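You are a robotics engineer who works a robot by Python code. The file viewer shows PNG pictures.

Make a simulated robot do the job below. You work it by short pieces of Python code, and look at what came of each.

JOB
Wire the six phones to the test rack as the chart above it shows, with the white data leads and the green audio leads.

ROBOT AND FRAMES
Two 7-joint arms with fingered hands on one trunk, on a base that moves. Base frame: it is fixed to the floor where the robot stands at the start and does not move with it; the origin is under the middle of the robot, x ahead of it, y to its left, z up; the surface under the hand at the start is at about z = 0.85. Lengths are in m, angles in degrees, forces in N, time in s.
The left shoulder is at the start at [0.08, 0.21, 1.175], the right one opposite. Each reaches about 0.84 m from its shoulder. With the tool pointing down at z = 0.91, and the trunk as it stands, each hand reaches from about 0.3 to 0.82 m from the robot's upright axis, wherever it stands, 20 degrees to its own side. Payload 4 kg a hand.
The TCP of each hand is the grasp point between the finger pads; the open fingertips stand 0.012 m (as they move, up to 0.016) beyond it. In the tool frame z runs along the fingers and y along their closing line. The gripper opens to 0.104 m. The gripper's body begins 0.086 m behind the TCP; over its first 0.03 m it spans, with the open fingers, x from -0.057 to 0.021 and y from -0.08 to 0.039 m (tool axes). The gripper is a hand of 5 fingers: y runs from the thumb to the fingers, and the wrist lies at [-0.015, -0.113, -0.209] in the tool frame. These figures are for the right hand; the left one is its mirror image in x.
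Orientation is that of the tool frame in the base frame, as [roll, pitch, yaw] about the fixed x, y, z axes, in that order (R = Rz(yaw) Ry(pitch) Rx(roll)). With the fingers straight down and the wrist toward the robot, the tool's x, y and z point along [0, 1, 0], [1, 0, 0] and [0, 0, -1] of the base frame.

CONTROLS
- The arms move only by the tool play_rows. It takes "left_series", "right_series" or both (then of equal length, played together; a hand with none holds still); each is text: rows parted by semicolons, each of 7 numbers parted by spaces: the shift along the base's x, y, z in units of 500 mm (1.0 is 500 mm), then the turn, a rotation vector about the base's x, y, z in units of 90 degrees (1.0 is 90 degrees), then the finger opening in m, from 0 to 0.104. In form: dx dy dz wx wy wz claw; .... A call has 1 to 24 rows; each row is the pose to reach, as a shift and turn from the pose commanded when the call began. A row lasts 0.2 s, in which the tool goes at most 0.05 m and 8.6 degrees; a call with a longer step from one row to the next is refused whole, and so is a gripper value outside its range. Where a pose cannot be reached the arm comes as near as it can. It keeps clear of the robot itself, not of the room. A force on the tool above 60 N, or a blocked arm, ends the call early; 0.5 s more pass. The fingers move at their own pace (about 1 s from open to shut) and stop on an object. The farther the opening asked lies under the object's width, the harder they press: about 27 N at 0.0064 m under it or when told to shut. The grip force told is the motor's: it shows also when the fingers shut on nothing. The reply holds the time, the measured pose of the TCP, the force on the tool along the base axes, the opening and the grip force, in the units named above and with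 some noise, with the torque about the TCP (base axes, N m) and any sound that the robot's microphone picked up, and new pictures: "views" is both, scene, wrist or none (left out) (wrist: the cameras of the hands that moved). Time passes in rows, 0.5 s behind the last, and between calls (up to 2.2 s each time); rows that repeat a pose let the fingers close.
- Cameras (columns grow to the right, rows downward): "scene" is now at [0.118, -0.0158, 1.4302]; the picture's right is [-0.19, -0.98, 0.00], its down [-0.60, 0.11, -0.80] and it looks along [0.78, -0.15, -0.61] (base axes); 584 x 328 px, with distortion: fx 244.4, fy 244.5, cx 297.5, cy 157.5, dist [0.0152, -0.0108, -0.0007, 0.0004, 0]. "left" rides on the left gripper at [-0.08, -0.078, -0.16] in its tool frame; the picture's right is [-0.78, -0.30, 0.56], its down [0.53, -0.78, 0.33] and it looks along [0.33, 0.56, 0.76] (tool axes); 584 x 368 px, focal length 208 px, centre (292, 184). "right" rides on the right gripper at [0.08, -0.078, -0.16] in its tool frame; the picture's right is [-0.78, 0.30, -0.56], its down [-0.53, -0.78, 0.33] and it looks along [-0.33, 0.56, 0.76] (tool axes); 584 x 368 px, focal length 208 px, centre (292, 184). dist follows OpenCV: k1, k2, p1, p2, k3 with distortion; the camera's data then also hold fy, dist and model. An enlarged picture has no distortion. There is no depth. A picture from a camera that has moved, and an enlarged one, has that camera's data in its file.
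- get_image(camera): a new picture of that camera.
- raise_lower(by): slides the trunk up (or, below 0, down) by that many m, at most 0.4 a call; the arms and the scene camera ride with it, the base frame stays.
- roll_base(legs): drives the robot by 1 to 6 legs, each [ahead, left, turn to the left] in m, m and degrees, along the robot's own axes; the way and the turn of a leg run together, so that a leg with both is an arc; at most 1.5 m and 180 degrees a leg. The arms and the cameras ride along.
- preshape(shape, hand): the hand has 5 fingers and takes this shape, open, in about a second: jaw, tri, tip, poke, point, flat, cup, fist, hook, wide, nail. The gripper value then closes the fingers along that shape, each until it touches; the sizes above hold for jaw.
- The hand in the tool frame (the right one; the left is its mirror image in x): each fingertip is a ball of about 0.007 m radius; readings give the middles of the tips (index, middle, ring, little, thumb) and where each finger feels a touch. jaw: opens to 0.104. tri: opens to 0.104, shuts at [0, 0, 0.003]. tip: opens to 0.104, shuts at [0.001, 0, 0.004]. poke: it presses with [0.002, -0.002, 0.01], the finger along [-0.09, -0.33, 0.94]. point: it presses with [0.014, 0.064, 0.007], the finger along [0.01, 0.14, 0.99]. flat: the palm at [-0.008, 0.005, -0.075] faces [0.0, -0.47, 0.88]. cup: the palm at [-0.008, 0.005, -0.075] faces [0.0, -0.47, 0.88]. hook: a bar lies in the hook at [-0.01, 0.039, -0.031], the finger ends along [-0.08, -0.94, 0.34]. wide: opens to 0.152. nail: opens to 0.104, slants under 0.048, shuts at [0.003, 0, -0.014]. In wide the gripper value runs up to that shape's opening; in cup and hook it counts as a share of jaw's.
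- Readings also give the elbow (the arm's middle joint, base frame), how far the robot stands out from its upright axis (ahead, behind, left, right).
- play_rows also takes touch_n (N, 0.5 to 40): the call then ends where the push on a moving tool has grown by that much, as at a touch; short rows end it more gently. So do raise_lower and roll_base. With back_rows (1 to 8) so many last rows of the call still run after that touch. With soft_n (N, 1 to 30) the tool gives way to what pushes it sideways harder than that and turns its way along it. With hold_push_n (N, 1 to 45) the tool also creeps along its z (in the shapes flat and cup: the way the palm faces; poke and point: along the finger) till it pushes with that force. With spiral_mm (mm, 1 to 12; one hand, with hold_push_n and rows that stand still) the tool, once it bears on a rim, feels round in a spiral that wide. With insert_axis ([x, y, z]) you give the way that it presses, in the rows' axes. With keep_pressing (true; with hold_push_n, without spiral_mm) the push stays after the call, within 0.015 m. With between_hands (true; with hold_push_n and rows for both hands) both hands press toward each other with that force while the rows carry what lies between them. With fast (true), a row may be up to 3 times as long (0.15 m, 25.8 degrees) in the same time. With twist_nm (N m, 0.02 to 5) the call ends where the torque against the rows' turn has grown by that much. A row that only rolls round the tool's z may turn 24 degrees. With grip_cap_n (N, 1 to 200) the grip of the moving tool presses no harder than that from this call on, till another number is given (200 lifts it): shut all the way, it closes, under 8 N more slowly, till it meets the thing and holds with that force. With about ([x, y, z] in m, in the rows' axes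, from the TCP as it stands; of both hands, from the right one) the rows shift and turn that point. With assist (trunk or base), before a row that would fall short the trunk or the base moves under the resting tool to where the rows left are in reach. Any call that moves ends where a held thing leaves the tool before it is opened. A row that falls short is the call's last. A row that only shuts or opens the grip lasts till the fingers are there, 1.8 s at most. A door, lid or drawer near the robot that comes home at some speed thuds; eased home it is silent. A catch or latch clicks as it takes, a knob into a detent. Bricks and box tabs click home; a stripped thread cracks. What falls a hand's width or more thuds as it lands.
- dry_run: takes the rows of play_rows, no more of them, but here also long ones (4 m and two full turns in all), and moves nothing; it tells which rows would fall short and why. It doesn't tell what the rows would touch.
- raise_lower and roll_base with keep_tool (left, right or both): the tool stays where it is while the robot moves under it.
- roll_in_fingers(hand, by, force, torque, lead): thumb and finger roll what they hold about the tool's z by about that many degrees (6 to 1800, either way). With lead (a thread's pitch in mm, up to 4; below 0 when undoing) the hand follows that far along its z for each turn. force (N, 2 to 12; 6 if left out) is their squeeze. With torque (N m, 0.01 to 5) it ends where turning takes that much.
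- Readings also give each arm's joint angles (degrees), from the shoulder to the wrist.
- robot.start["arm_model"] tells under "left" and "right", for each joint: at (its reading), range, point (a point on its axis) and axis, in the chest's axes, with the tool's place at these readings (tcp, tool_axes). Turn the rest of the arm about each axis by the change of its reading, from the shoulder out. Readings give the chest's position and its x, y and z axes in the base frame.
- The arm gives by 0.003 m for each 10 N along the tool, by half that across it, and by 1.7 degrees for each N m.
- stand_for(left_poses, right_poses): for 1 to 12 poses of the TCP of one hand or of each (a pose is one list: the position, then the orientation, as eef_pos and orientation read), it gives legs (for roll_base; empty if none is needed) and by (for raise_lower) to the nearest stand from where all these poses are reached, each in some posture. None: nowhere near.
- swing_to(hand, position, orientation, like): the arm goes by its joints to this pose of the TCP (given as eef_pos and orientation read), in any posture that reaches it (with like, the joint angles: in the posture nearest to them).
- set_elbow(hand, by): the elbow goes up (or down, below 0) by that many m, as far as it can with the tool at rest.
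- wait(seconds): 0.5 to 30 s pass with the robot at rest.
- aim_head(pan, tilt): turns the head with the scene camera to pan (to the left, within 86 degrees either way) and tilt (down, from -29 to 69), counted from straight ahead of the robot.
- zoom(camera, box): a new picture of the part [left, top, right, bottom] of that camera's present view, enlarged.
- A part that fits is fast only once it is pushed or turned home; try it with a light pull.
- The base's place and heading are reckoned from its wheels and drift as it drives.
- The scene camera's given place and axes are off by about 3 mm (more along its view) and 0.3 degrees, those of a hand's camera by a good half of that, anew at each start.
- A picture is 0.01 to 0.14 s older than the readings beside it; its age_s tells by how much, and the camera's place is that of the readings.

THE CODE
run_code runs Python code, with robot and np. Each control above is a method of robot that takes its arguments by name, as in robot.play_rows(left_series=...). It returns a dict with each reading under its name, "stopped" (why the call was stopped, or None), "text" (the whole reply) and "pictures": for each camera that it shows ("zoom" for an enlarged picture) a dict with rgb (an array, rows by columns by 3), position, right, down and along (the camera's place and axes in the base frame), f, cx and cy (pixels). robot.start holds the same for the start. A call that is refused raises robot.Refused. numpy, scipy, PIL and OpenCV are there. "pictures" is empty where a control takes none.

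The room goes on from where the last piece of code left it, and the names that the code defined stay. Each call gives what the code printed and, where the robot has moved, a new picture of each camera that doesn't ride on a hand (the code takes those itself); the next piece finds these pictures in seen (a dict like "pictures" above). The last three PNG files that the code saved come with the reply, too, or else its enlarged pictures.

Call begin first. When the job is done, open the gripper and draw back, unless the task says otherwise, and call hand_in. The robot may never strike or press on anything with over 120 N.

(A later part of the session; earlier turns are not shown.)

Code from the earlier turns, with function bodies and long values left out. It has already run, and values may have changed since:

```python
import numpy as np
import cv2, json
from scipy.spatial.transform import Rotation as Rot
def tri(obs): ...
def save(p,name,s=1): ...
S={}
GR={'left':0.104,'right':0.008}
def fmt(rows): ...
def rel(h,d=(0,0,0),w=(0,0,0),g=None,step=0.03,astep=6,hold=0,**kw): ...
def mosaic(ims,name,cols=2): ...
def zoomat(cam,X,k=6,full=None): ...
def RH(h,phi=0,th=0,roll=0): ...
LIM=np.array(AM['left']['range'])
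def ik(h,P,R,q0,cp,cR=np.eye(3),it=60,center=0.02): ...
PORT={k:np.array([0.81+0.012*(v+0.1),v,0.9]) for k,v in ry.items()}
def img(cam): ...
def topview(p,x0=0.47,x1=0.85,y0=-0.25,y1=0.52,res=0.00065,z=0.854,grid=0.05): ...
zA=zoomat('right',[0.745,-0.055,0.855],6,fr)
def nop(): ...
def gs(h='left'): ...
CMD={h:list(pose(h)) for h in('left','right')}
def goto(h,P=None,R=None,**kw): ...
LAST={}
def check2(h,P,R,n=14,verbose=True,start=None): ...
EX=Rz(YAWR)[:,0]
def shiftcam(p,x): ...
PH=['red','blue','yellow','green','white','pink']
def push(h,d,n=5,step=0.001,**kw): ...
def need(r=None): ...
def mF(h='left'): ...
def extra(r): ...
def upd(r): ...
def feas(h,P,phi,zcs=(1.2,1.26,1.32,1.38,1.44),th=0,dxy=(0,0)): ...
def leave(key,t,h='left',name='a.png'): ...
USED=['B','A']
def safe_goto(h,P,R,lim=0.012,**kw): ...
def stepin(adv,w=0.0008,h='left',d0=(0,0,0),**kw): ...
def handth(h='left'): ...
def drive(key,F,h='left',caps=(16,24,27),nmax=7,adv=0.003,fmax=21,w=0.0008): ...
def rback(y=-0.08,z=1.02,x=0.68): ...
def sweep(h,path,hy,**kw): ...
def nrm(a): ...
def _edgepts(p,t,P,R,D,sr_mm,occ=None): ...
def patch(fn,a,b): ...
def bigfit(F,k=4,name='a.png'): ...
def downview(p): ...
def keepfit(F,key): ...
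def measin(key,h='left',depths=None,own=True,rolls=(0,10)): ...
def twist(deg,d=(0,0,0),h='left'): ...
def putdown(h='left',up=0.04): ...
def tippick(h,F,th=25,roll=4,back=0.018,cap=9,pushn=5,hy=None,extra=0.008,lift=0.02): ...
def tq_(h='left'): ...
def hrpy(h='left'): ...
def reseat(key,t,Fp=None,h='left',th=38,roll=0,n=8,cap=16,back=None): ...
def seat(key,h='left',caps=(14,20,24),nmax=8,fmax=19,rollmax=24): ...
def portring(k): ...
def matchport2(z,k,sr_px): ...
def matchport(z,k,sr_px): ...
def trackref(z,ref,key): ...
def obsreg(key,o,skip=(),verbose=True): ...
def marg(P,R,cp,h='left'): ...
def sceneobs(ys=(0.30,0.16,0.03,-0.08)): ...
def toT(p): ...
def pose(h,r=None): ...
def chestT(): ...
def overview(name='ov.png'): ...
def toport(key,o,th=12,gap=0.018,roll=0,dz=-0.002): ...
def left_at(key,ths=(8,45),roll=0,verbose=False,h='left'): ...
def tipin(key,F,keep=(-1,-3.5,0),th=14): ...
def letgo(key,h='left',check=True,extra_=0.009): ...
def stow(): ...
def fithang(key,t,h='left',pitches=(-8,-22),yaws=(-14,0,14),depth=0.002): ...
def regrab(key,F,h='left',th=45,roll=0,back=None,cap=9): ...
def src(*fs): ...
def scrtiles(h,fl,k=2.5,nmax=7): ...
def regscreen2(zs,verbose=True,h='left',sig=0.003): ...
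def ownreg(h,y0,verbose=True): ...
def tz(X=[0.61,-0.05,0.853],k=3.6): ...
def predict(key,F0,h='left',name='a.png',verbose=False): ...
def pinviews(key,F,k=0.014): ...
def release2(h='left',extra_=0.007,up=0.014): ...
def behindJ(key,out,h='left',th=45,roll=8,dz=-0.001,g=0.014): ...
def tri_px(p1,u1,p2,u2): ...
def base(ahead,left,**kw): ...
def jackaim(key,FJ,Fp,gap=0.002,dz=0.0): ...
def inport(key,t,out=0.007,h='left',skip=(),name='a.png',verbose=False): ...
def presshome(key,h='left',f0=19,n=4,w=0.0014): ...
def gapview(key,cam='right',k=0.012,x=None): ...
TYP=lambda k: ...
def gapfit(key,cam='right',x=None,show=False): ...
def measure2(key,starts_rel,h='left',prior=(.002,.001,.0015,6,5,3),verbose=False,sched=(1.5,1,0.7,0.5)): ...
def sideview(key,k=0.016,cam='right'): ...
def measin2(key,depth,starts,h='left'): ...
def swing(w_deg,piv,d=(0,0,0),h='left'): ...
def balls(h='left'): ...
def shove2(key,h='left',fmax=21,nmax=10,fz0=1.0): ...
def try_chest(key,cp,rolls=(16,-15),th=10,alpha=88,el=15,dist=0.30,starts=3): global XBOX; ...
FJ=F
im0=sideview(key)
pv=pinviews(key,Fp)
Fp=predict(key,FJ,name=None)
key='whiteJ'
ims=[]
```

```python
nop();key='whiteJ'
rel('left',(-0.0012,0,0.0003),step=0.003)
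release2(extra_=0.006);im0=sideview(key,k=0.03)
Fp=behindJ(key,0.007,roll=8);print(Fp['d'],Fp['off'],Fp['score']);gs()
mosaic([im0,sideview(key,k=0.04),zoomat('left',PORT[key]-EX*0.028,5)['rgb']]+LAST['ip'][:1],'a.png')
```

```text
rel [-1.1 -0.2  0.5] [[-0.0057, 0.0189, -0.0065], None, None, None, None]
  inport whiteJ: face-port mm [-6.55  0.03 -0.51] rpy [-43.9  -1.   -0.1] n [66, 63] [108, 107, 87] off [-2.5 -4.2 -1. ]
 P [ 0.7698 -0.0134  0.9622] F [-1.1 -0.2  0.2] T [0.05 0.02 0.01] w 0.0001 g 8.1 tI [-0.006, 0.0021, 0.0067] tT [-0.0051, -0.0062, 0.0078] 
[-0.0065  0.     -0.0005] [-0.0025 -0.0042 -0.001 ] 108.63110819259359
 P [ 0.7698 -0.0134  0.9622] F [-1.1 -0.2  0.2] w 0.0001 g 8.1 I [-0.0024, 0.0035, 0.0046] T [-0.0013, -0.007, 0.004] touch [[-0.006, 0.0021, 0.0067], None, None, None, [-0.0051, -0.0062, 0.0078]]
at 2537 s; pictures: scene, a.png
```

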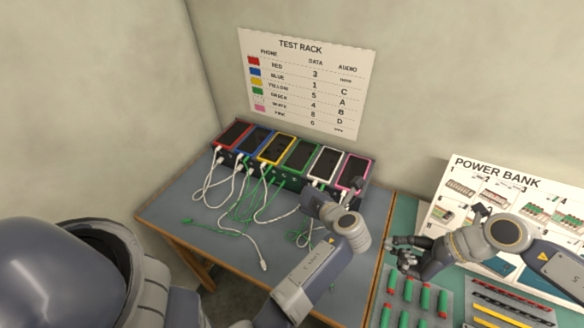

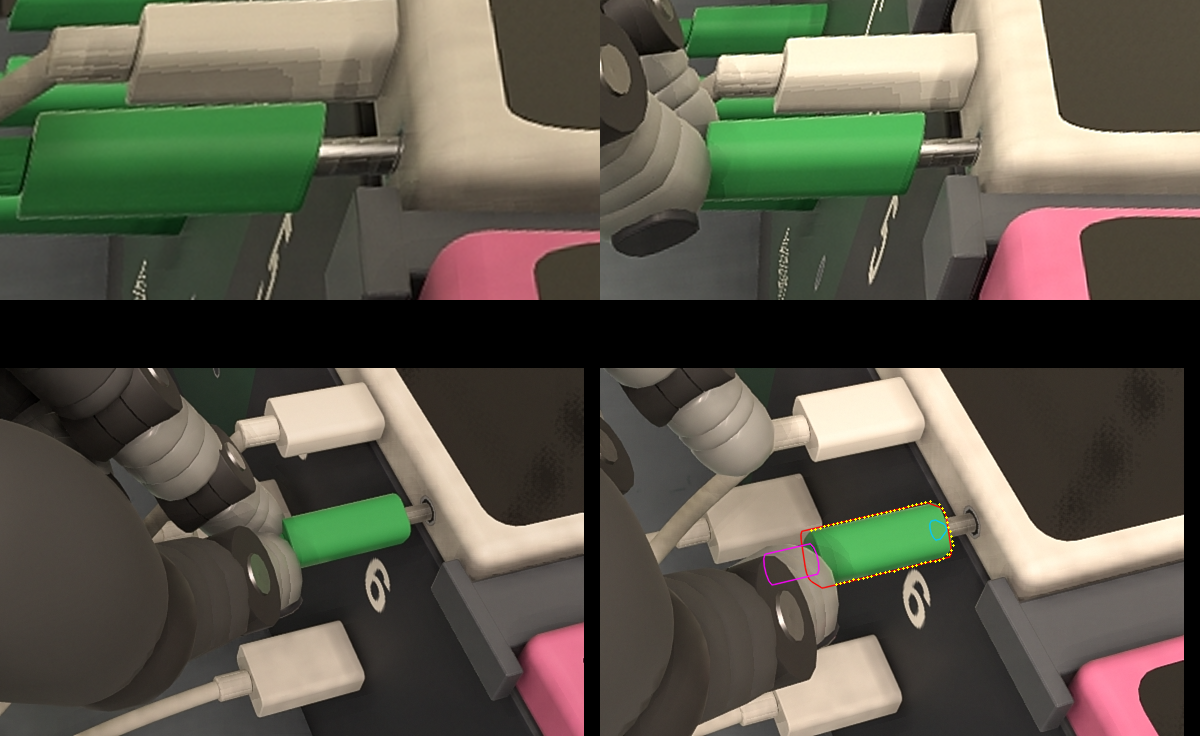

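```python
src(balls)
P,R=pose('left');ft=S['left_fingertips']
for i in(0,4): print(((P+R@np.array(ft[i]))+Fp['off']-(Fp['P']-Fp['R'][:,0]*0.024))*1000)
```

```text
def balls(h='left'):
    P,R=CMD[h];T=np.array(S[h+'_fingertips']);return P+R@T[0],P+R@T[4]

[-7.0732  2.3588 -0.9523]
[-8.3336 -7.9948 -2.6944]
at 2537 s; pictures: none, as the robot has not moved
```

```python
nop();key='whiteJ'
rel('left',(0,-0.0012,0.0005),hold=1)
sn=shove2(key,nmax=9);print(sn)
mosaic([sideview(key,k=0.03),zoomat('left',PORT[key]-EX*0.02,5)['rgb']],'a.png')
```

```text
F [-3.9  0.3  0.3] P [ 0.7717 -0.015   0.9628] tI [-0.0038, 0.0012, 0.0048] tT None  
   F [-7.6 -0.6  0.9] P [ 0.7735 -0.0147  0.9625] tI [-0.0038, 0.0009, 0.0055] tT None  
   F [-8.4 -0.3  1.6] P [ 0.7773 -0.0163  0.9636] tI [-0.0045, 0.0009, 0.0052] tT None  
   >> ['heard: snap']
   F [-12.7  -0.5   1.1] P [ 0.7778 -0.0157  0.9621] tI [-0.0041, 0.0014, 0.0057] tT None snap 
   F [-15.5  -0.4   1. ] P [ 0.7782 -0.0158  0.9626] tI [-0.0043, 0.0015, 0.0047] tT None  
True
at 2543 s; pictures: scene, a.png
```

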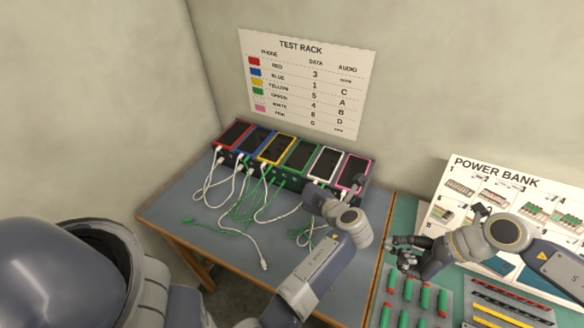

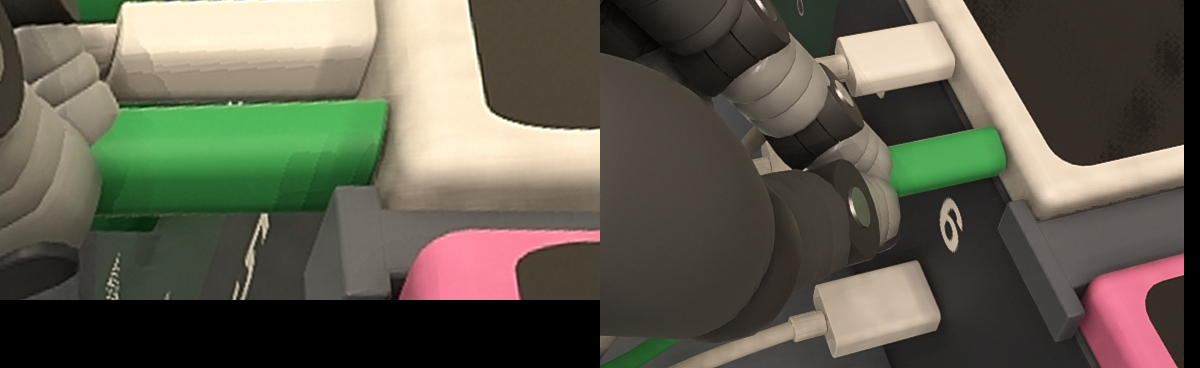

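```python
nop();key='whiteJ'
presshome(key,f0=18,n=2);Fp=leave(key,'J',name=None);USED.append(key)
g=[gapview(key),gapview('whiteC')]
rel('left',(-0.03,0,0.03));stow();zs=overview()
mosaic(g+[tz([0.62,-0.07,0.87],3.2),zoomat('right',[0.62,-0.07,0.86],2)['rgb']],'a.png')
```

```text
F [-18.5  -0.8   1.4] x 0.7785  
   F [-16.7  -0.7   1.4] x 0.7784  
  inport whiteJ: face-port mm [-0.43 -0.77 -1.73] rpy [-2.  -1.4  0.1] n [1, 19] [13, 12, 12] off [-4.  -0.4 -1.1]
at 2558 s; pictures: scene, ov.png, a.png
```

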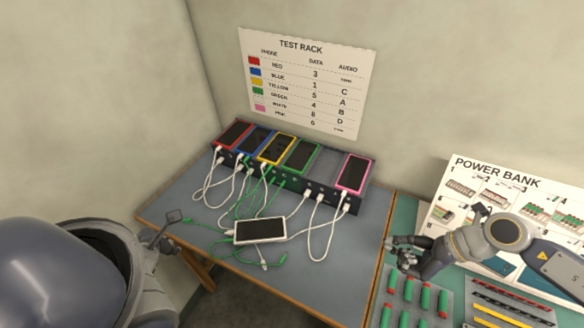

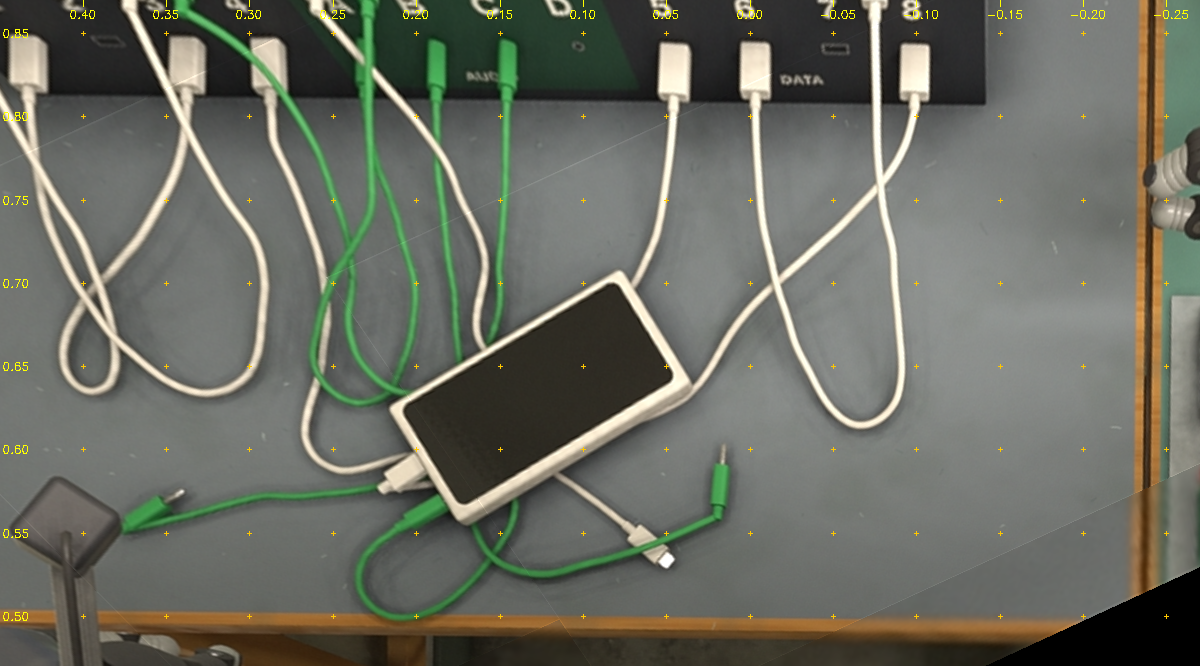

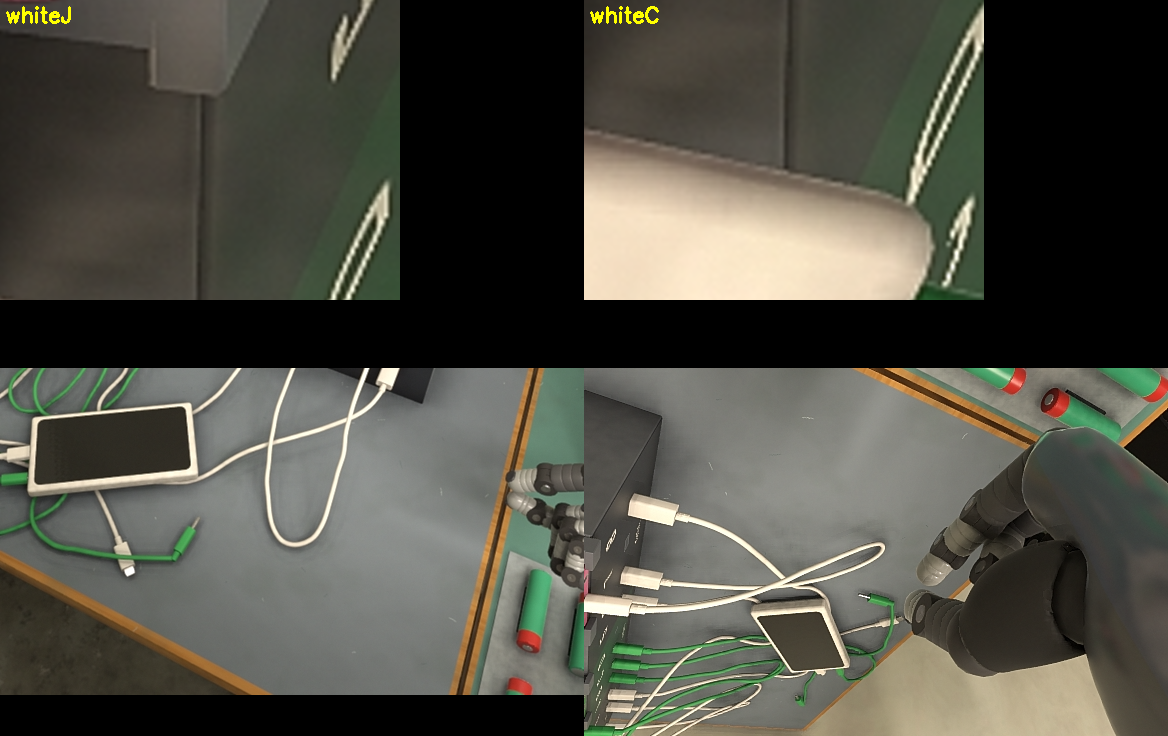

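```python
nop()
print(S['text'][:1500] if 'text' in S else '')
f=img('scene')
save(np.vstack([cv2.resize(zoomat('scene',[0.62,0.13,0.87],4,f)['rgb'],None,fx=2,fy=2,interpolation=cv2.INTER_CUBIC),cv2.resize(zoomat('scene',[0.87,0.0,0.96],5,f)['rgb'],None,fx=2,fy=2,interpolation=cv2.INTER_CUBIC)]),'a.png')
save(cv2.resize(zoomat('right',[0.87,0.0,0.96],3.5)['rgb'],None,fx=2,fy=2,interpolation=cv2.INTER_CUBIC),'b.png')
```

```text
clock: 2558.3
left_eef_pos: [0.5098, 0.1044, 0.97]
left_orientation: [-179.7, 20.1, 151.6]
left_contact_force: [-0.5, 0.9, 0.3]
left_torque: [-0.01, 0.02, 0.0]
left_grip_width: 0.0173
left_grasp_force: 0.0
left_shape: tip
left_fingertips: [[-0.001, 0.0153, 0.0032], [0.0076, -0.0037, -0.0473], [0.0249, -0.0066, -0.0559], [0.0369, -0.0084, -0.0617], [0.0001, -0.0158, 0.0033]]
left_joint angles: [-17.6, -53.6, 46.8, 129.0, 6.4, -55.9, 79.7]
left_elbow: [0.0807, 0.068, 1.1621]
right_eef_pos: [0.5593, -0.4289, 1.0027]
right_orientation: [-108.9, 14.2, -26.2]
right_contact_force: [0.3, 0.1, -0.2]
right_torque: [-0.01, -0.02, -0.02]
right_grip_width: 0.0039
right_grasp_force: 0.1
right_shape: tip
right_fingertips: [[0.0014, 0.0085, 0.0037], [-0.0099, -0.0043, -0.0471], [-0.0254, -0.0071, -0.056], [-0.0368, -0.0071, -0.0622], [-0.0004, -0.0098, 0.0029]]
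right_joint angles: [46.5, 73.6, -105.3, 88.2, -70.9, 57.8, -46.6]
right_elbow: [0.2621, -0.7365, 1.25]
left joints allow a turn about the tool's z of: [30.0, -240.0]
trunk travel left (down, up): [-0.704, 0.136]
robot x, y, heading: [0.1481, -0.2443, -18.3]
stands out: [0.507, 0.27, 0.495, 0.498]
chest position: [0.1493, -0.2442, 1.3287]
chest axes: [[0.9488, -0.3158, -0.0014], [0.3158, 0.9488, 0.0], [0.0013, -0.0004, 1.0]]
head pan, tilt: [25.1, 45.0]
at 2558 s; pictures: a.png, b.png
```

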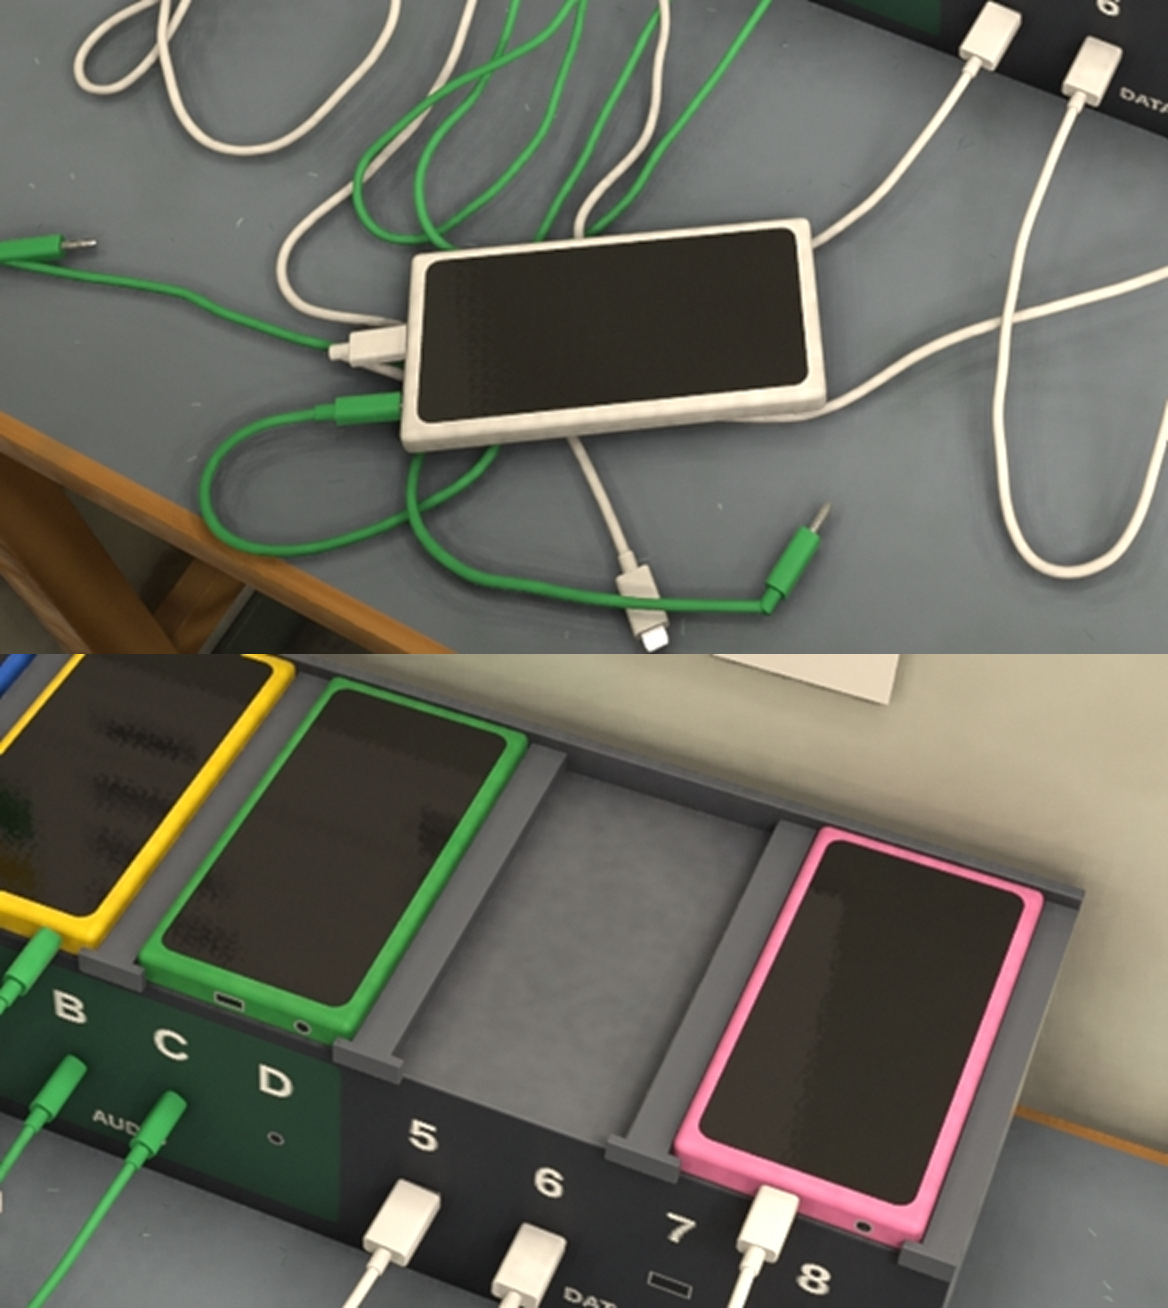

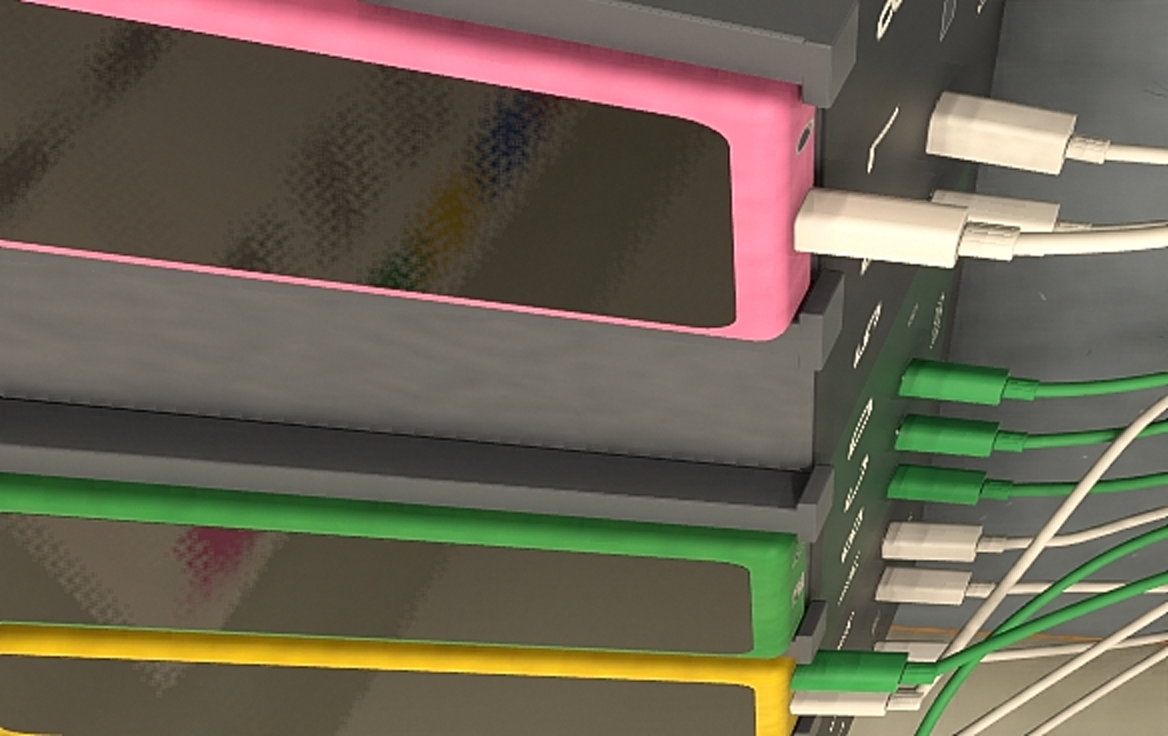

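```python
PH_ALL=list(PH);PH=[p for p in PH_ALL if p!='white']
f=img('scene');fr=img('right');fl=img('left')
z1=zoomat('scene',[1.0,0.0,1.05],3,f);z2=zoomat('right',[1.0,0.0,1.03],2,fr)
mosaic([z1['rgb'],z2['rgb'],fl['rgb'],fr['rgb']],'a.png');print(z1['rgb'].shape,z2['rgb'].shape)
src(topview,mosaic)
```

```text
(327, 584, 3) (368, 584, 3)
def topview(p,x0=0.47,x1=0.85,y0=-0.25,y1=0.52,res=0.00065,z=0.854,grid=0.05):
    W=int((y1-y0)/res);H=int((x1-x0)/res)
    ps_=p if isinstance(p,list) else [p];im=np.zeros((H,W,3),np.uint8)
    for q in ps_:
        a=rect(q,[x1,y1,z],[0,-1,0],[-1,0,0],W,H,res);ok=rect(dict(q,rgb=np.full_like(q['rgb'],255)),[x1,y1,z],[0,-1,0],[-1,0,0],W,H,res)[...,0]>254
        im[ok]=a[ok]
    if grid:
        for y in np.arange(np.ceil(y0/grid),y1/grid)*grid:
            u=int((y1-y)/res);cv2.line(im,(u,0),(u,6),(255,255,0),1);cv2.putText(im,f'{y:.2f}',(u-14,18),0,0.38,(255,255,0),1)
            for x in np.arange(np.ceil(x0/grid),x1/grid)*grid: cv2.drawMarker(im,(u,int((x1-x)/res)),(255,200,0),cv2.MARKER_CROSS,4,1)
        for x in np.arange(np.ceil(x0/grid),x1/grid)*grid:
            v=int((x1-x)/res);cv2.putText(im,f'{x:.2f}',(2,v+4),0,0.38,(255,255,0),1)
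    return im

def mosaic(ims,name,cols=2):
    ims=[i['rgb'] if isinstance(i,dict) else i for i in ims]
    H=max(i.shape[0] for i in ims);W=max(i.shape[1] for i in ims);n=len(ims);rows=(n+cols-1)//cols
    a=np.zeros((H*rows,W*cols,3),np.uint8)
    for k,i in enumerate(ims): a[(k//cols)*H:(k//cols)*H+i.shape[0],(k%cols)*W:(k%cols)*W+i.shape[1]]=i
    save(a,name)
at 2558 s; pictures: a.png
```

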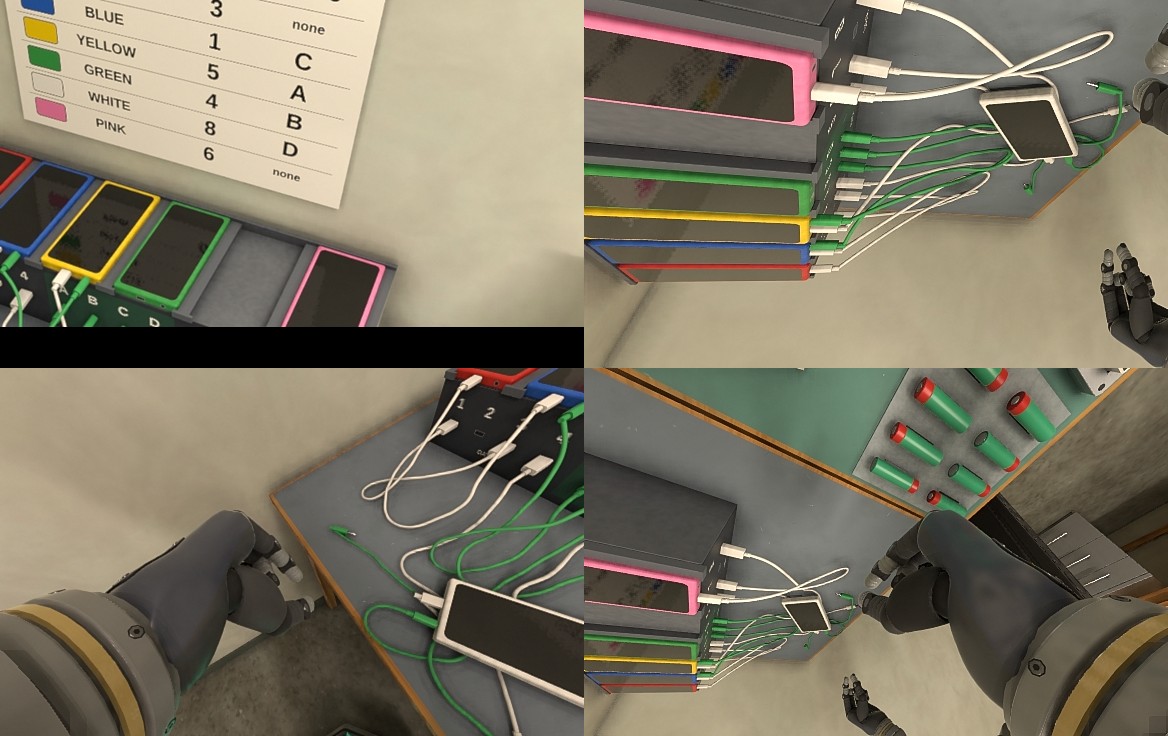

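```python
nop()
zS=zoomat('scene',[1.0,0.0,1.05],4)
safe_goto('left',(0.52,0.22,1.04),RH('left',-20,15))
safe_goto('left',(0.64,0.12,1.05),RH('left',-25,10),hold=1);fA=img('left');zA=zoomat('left',[0.63,0.125,0.86],2,fA)
safe_goto('left',(0.78,0.06,1.05),RH('left',-25,15),hold=1);fB=img('left')
zB=zoomat('left',[0.89,0.0,0.96],1.6,fB)
mosaic([zS['rgb'],fB['rgb'],zA['rgb'],zB['rgb']],'a.png');print(fB['position'],zS['position'])
```

```text
Traceback (most recent call last):
  File "code435", line 4, in <module>
    safe_goto('left',(0.64,0.12,1.05),RH('left',-25,10),hold=1);fA=img('left');zA=zoomat('left',[0.63,0.125,0.86],2,fA)
    ~~~~~~~~~^^^^^^^^^^^^^^^^^^^^^^^^^^^^^^^^^^^^^^^^^^^^^^^^^^
  File "code125", line 10, in safe_goto
    if e>0.004 or c<min(lim,c0-0.002) or o<min(0.012,o0-0.002): raise Halt(f'check at {s:.2f}: err {e:.4f} env {c:.3f} other {o:.3f}')
                                                                ^^^^^^^^^^^^^^^^^^^^^^^^^^^^^^^^^^^^^^^^^^^^^^^^^^^^^^^^^^^^^^^^^^^^^^
Halt: check at 1.00: err 0.0340 env 0.206 other 0.284
at 2560 s; pictures: scene
```

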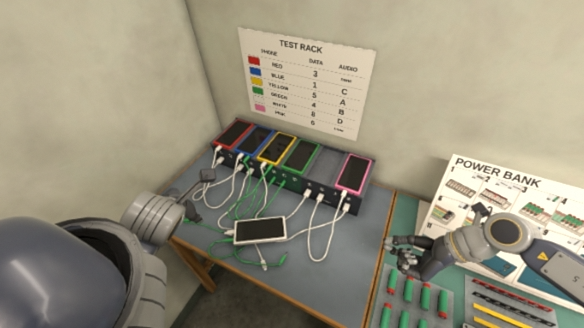

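```python
print(S['left_joint angles'],chestT()[0],LIM)
zc=(1.28,1.33,1.38,1.42,1.45)
for dxy in((0,0),(0.03,0),(0.03,0.06),(0.0,0.1)):
    print(dxy)
    feas('left',[0.63,0.125,0.86],-59,zcs=zc,dxy=dxy)
    feas('left',[0.66,0.08,1.03],-40,zcs=zc,dxy=dxy)
    feas('left',[0.88,0.006,1.02],0,zcs=zc,dxy=dxy)
    feas('left',[0.88,0.006,0.965],0,zcs=zc,dxy=dxy)
```

```text
[-46.9, -40.1, 70.5, 136.3, 11.1, -87.4, 71.1] [ 0.2188 -0.1845  1.3286] [[-107.  107.]
 [ -66.  124.]
 [-147.  147.]
 [   2.  147.]
 [-164.  164.]
 [-115.  115.]
 [-172.  172.]]
(0, 0)
left [0.63, 0.125, 0.86] -59 1.28: m38 c0.065 | 1.33: m46 c0.065 | 1.38: m55 c0.065 | 1.42: m57 c0.065 | 1.45: m59 c0.065
left [0.66, 0.08, 1.03] -40 1.28: m31 c0.168 | 1.33: m13 c0.166 | 1.38: m20 c0.196 | 1.42: m27 c0.196 | 1.45: m33 c0.196
left [0.88, 0.006, 1.02] 0 1.28: m14 c-0.020 | 1.33: m10 c-0.020 | 1.38: - | 1.42: - | 1.45: -
left [0.88, 0.006, 0.965] 0 1.28: m9 c-0.020 | 1.33: - | 1.38: - | 1.42: - | 1.45: -
(0.03, 0)
left [0.63, 0.125, 0.86] -59 1.28: m33 c0.065 | 1.33: m42 c0.065 | 1.38: m51 c0.065 | 1.42: m52 c0.065 | 1.45: m54 c0.065
left [0.66, 0.08, 1.03] -40 1.28: m24 c0.158 | 1.33: m11 c0.159 | 1.38: m20 c0.196 | 1.42: m29 c0.196 | 1.45: m36 c0.196
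left [0.88, 0.006, 1.02] 0 1.28: m16 c-0.020 | 1.33: m17 c-0.020 | 1.38: m19 c-0.020 | 1.42: m16 c-0.020 | 1.45: m4 c-0.020
left [0.88, 0.006, 0.965] 0 1.28: m17 c-0.020 | 1.33: m20 c-0.020 | 1.38: m11 c-0.020 | 1.42: - | 1.45: -
(0.03, 0.06)
left [0.63, 0.125, 0.86] -59 1.28: m32 c0.065 | 1.33: m41 c0.065 | 1.38: m48 c0.065 | 1.42: m49 c0.065 | 1.45: m51 c0.065
left [0.66, 0.08, 1.03] -40 1.28: m27 c0.196 | 1.33: m9 c0.162 | 1.38: m13 c0.196 | 1.42: m21 c0.196 | 1.45: m28 c0.196
left [0.88, 0.006, 1.02] 0 1.28: m14 c-0.020 | 1.33: m15 c-0.020 | 1.38: m11 c-0.020 | 1.42: - | 1.45: -
left [0.88, 0.006, 0.965] 0 1.28: m16 c-0.020 | 1.33: m10 c-0.020 | 1.38: - | 1.42: - | 1.45: -
(0.0, 0.1)
left [0.63, 0.125, 0.86] -59 1.28: m38 c0.065 | 1.33: m46 c0.065 | 1.38: m54 c0.065 | 1.42: m55 c0.065 | 1.45: m57 c0.065
left [0.66, 0.08, 1.03] -40 1.28: m29 c0.196 | 1.33: m23 c0.196 | 1.38: m14 c0.196 | 1.42: m18 c0.196 | 1.45: m22 c0.196
left [0.88, 0.006, 1.02] 0 1.28: - | 1.33: - | 1.38: - | 1.42: - | 1.45: -
left [0.88, 0.006, 0.965] 0 1.28: - | 1.33: - | 1.38: - | 1.42: - | 1.45: -
at 2560 s; pictures: none, as the robot has not moved
```

```python
nop()
safe_goto('left',(0.56,0.20,0.98),RH('left',-40,15))
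safe_goto('left',(0.62,0.13,0.97),RH('left',-55,8),hold=1);fA=img('left');zA=zoomat('left',[0.63,0.125,0.86],1.6,fA)
print(S['left_joint angles'])
safe_goto('left',(0.70,0.08,1.0),RH('left',-40,12))
safe_goto('left',(0.80,0.04,1.03),RH('left',-25,15),hold=1);print(S['left_joint angles']);fB=img('left')
zB=zoomat('left',[0.89,0.0,0.96],1.6,fB)
mosaic([zS['rgb'],fB['rgb'],zA['rgb'],zB['rgb']],'a.png');print(fB['position'],zS['position'])
```

```text
[-73.8, -36.0, 70.2, 119.6, 10.0, -74.2, 54.9]
Traceback (most recent call last):
  File "code437", line 5, in <module>
    safe_goto('left',(0.70,0.08,1.0),RH('left',-40,12))
    ~~~~~~~~~^^^^^^^^^^^^^^^^^^^^^^^^^^^^^^^^^^^^^^^^^^
  File "code125", line 10, in safe_goto
    if e>0.004 or c<min(lim,c0-0.002) or o<min(0.012,o0-0.002): raise Halt(f'check at {s:.2f}: err {e:.4f} env {c:.3f} other {o:.3f}')
                                                                ^^^^^^^^^^^^^^^^^^^^^^^^^^^^^^^^^^^^^^^^^^^^^^^^^^^^^^^^^^^^^^^^^^^^^^
Halt: check at 1.00: err 0.0601 env 0.122 other 0.226
at 2563 s; pictures: scene
```

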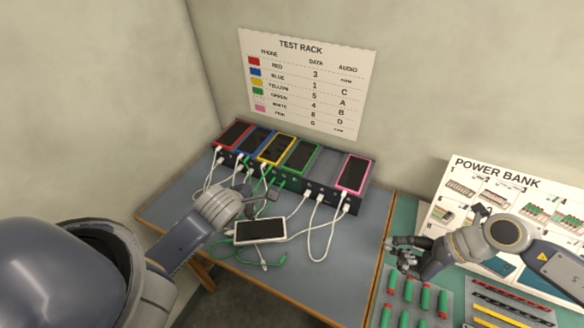

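```python
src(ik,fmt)
print(S['left_elbow'],chestT()[0],pose('left')[0])
def dry(h,way):
    P0,R0=CMD[h];rows=[(np.array(P)-P0,Rot.from_matrix(R@R0.T).as_rotvec(),GR[h]) for P,R in way]
    r=robot.dry_run(**{h+'_series':fmt(rows)});print(r['text'])
dry('left',[((0.70,0.08,1.0),RH('left',-40,12)),((0.80,0.04,1.03),RH('left',-25,15)),((0.87,0.006,1.0),RH('left',0,5)),((0.87,0.006,0.965),RH('left',0,5))])
mosaic([fA['rgb'],zA['rgb']],'a.png')
```

```text
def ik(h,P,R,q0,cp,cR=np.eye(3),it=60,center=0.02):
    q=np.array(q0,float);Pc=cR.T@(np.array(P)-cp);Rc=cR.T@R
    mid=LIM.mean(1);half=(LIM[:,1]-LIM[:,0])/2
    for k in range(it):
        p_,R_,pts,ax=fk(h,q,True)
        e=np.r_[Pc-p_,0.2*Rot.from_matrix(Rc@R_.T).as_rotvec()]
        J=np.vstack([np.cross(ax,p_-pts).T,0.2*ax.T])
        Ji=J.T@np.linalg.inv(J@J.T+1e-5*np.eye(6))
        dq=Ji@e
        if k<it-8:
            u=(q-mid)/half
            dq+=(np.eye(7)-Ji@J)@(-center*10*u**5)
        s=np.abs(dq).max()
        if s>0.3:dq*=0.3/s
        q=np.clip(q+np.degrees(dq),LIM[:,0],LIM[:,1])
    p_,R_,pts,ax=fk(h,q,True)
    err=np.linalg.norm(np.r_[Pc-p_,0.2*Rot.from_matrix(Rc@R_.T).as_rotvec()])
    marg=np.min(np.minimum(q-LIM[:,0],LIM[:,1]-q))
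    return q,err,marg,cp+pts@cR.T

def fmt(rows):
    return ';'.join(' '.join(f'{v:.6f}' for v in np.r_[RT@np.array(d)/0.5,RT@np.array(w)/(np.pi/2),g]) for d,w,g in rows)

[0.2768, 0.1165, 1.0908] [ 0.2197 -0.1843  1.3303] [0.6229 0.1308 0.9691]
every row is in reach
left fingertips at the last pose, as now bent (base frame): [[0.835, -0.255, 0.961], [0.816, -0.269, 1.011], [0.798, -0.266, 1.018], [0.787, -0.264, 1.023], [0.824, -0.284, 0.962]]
at 2563 s; pictures: scene, a.png
```

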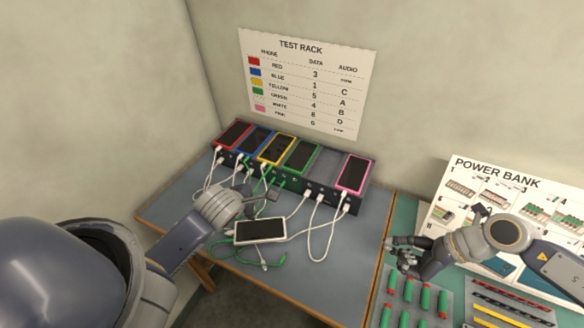

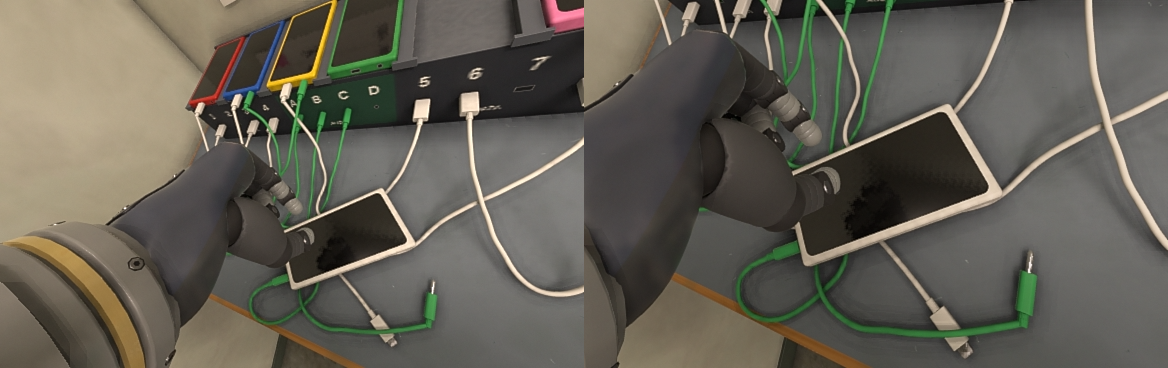

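```python
nop()
r=upd(robot.set_elbow(hand='left',by=0.15));extra(r);print(r['stopped'],S['left_elbow'],S['left_joint angles'],pose('left')[0],chestT()[0])
CMD['left']=list(pose('left'))
for P,R in(((0.70,0.08,1.0),RH('left',-40,12)),((0.80,0.04,1.03),RH('left',-25,15)),((0.87,0.006,0.965),RH('left',0,5))): check2('left',P,R)
```

```text
>> ['left hand out of reach, approached as far as the arm can: row 1']
None [0.362, 0.2007, 1.2173] [-90.9, -66.4, 61.6, 119.7, 17.8, -66.1, 89.0] [0.6232 0.1306 0.9686] [ 0.22   -0.1832  1.3294]
check2 left err 0.0000 marg 28 env 0.090 other 0.226 q [-51.  20.  61. 110. -30. -81.  34.]
check2 left err 0.2838 marg 0 env 0.043 other 0.224 q [-107.  -59.   93.  102.   20. -107.  121.]
check2 left err 0.4700 marg 0 env -0.012 other 0.182 q [-107.  -60.   90.   81.   40. -115.  158.]
at 2564 s; pictures: scene
```

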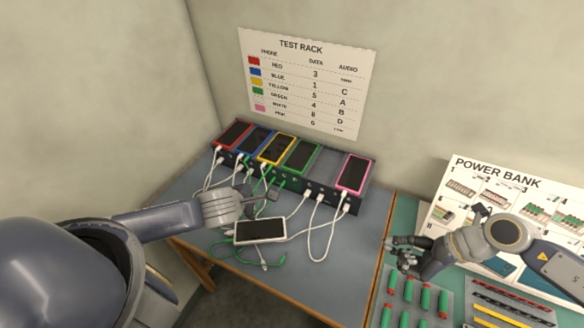

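```python
nop()
r=upd(robot.set_elbow(hand='left',by=-0.15));extra(r);print(r['stopped'],S['left_elbow'],S['left_joint angles']);CMD['left']=list(pose('left'))
for P,R in(((0.66,0.08,0.99),RH('left',-35,10)),((0.72,0.05,1.01),RH('left',-20,12)),((0.80,0.04,1.03),RH('left',-20,15))):
    W,q=check2('left',P,R)
    if W[0]>0.003 or W[2]<0.02 or W[3]<0.02: break
    goto('left',P,R,hold=1);need();print(S['left_joint angles'],pose('left')[0])
fB=img('left');zB=zoomat('left',[0.89,0.0,0.96],1.6,fB)
mosaic([zS['rgb'],fB['rgb'],zB['rgb']],'a.png');print(fB['position'],zS['position'])
```

```text
None [0.2655, 0.082, 1.0721] [-69.5, -29.6, 70.6, 119.6, 7.8, -75.2, 47.8]
check2 left err 0.0000 marg 27 env 0.106 other 0.216 q [-46.   7.  46. 115. -29. -88.  49.]
[-68.6, 12.0, 73.1, 115.6, -32.2, -84.9, 44.0] [0.6585 0.0806 0.9922]
check2 left err 0.0000 marg 30 env 0.078 other 0.180 q [-63.  44.  76. 100. -64. -73.  50.]
[-58.0, 34.1, 63.6, 101.0, -56.5, -82.3, 55.0] [0.718  0.0506 1.01  ]
check2 left err 0.0000 marg 35 env 0.045 other 0.162 q [-51.  56.  71.  85. -71. -67.  53.]
[-45.8, 45.7, 56.4, 86.0, -61.3, -76.8, 57.3] [0.7974 0.0386 1.0321]
[ 0.8029 -0.0454  1.2079] [ 0.331  -0.1448  1.5682]
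at 2570 s; pictures: scene, a.png
```

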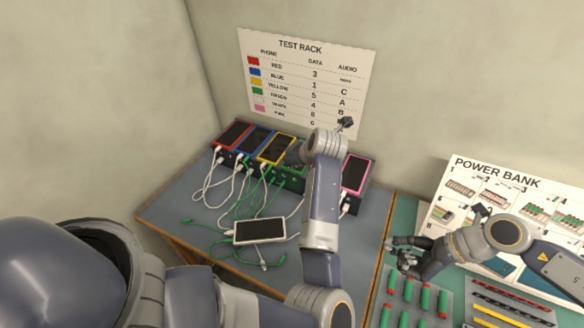

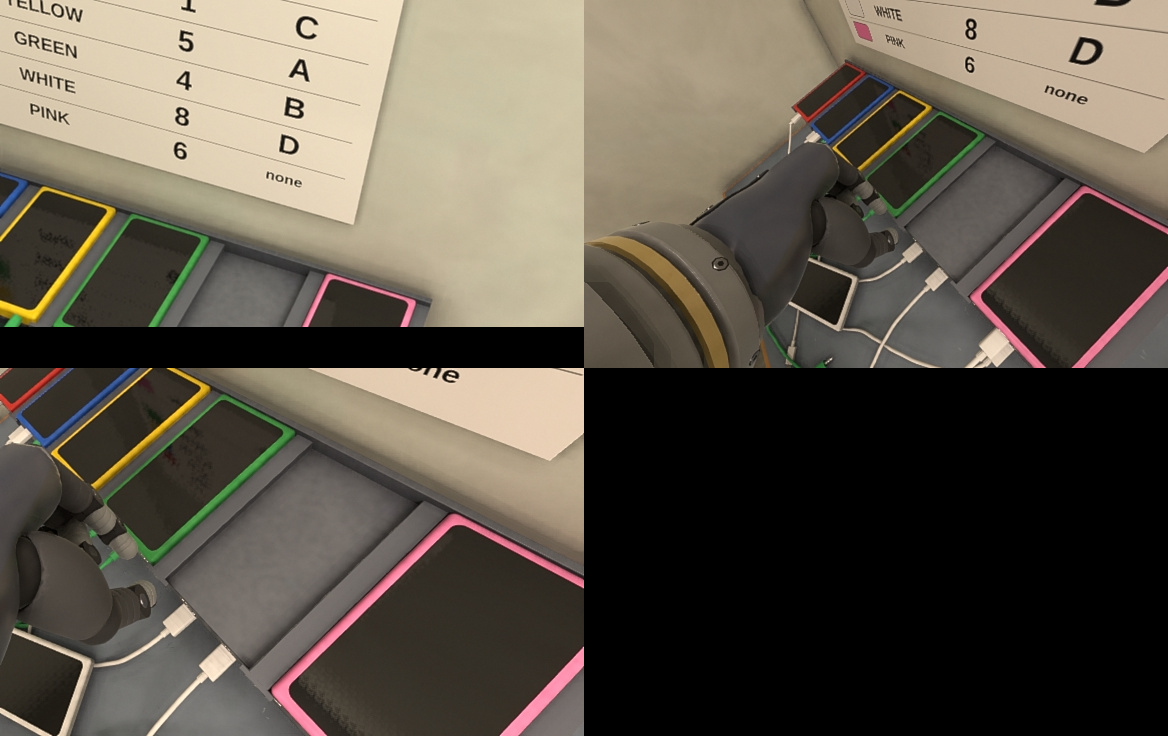

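```python
print('chart corner',tri([(zS,353,224),(fB,1144-584,153)]))
x=regscreen2(scrtiles('left',fB,nmax=5),True,'left',sig=0.002)
zs_=[shiftcam(z,x) for z in(fB,zoomat('left',[0.85,0.03,0.96],3,fB),zoomat('left',[0.93,0.04,0.96],3,fB),zoomat('left',[0.83,-0.03,0.96],3,fB),zoomat('left',[0.93,-0.04,0.96],3,fB))]
a=topview(zs_,0.79,1.0,-0.10,0.16,0.00022,z=0.9686,grid=0.02);save(a,'a.png')
b=topview(zs_,0.79,1.0,-0.10,0.16,0.00022,z=0.9615,grid=0.02);save(b,'b.png')
```

```text
chart corner (array([ 0.9894, -0.0623,  1.0118]), [0.0004196371057616102, 0.0004196371057616977])
regscreen [-0.8 -2.3 -1.7  1.7 -0.6  0.6] [91, 52] [125, 123, 108] 0.13
at 2570 s; pictures: a.png, b.png
```

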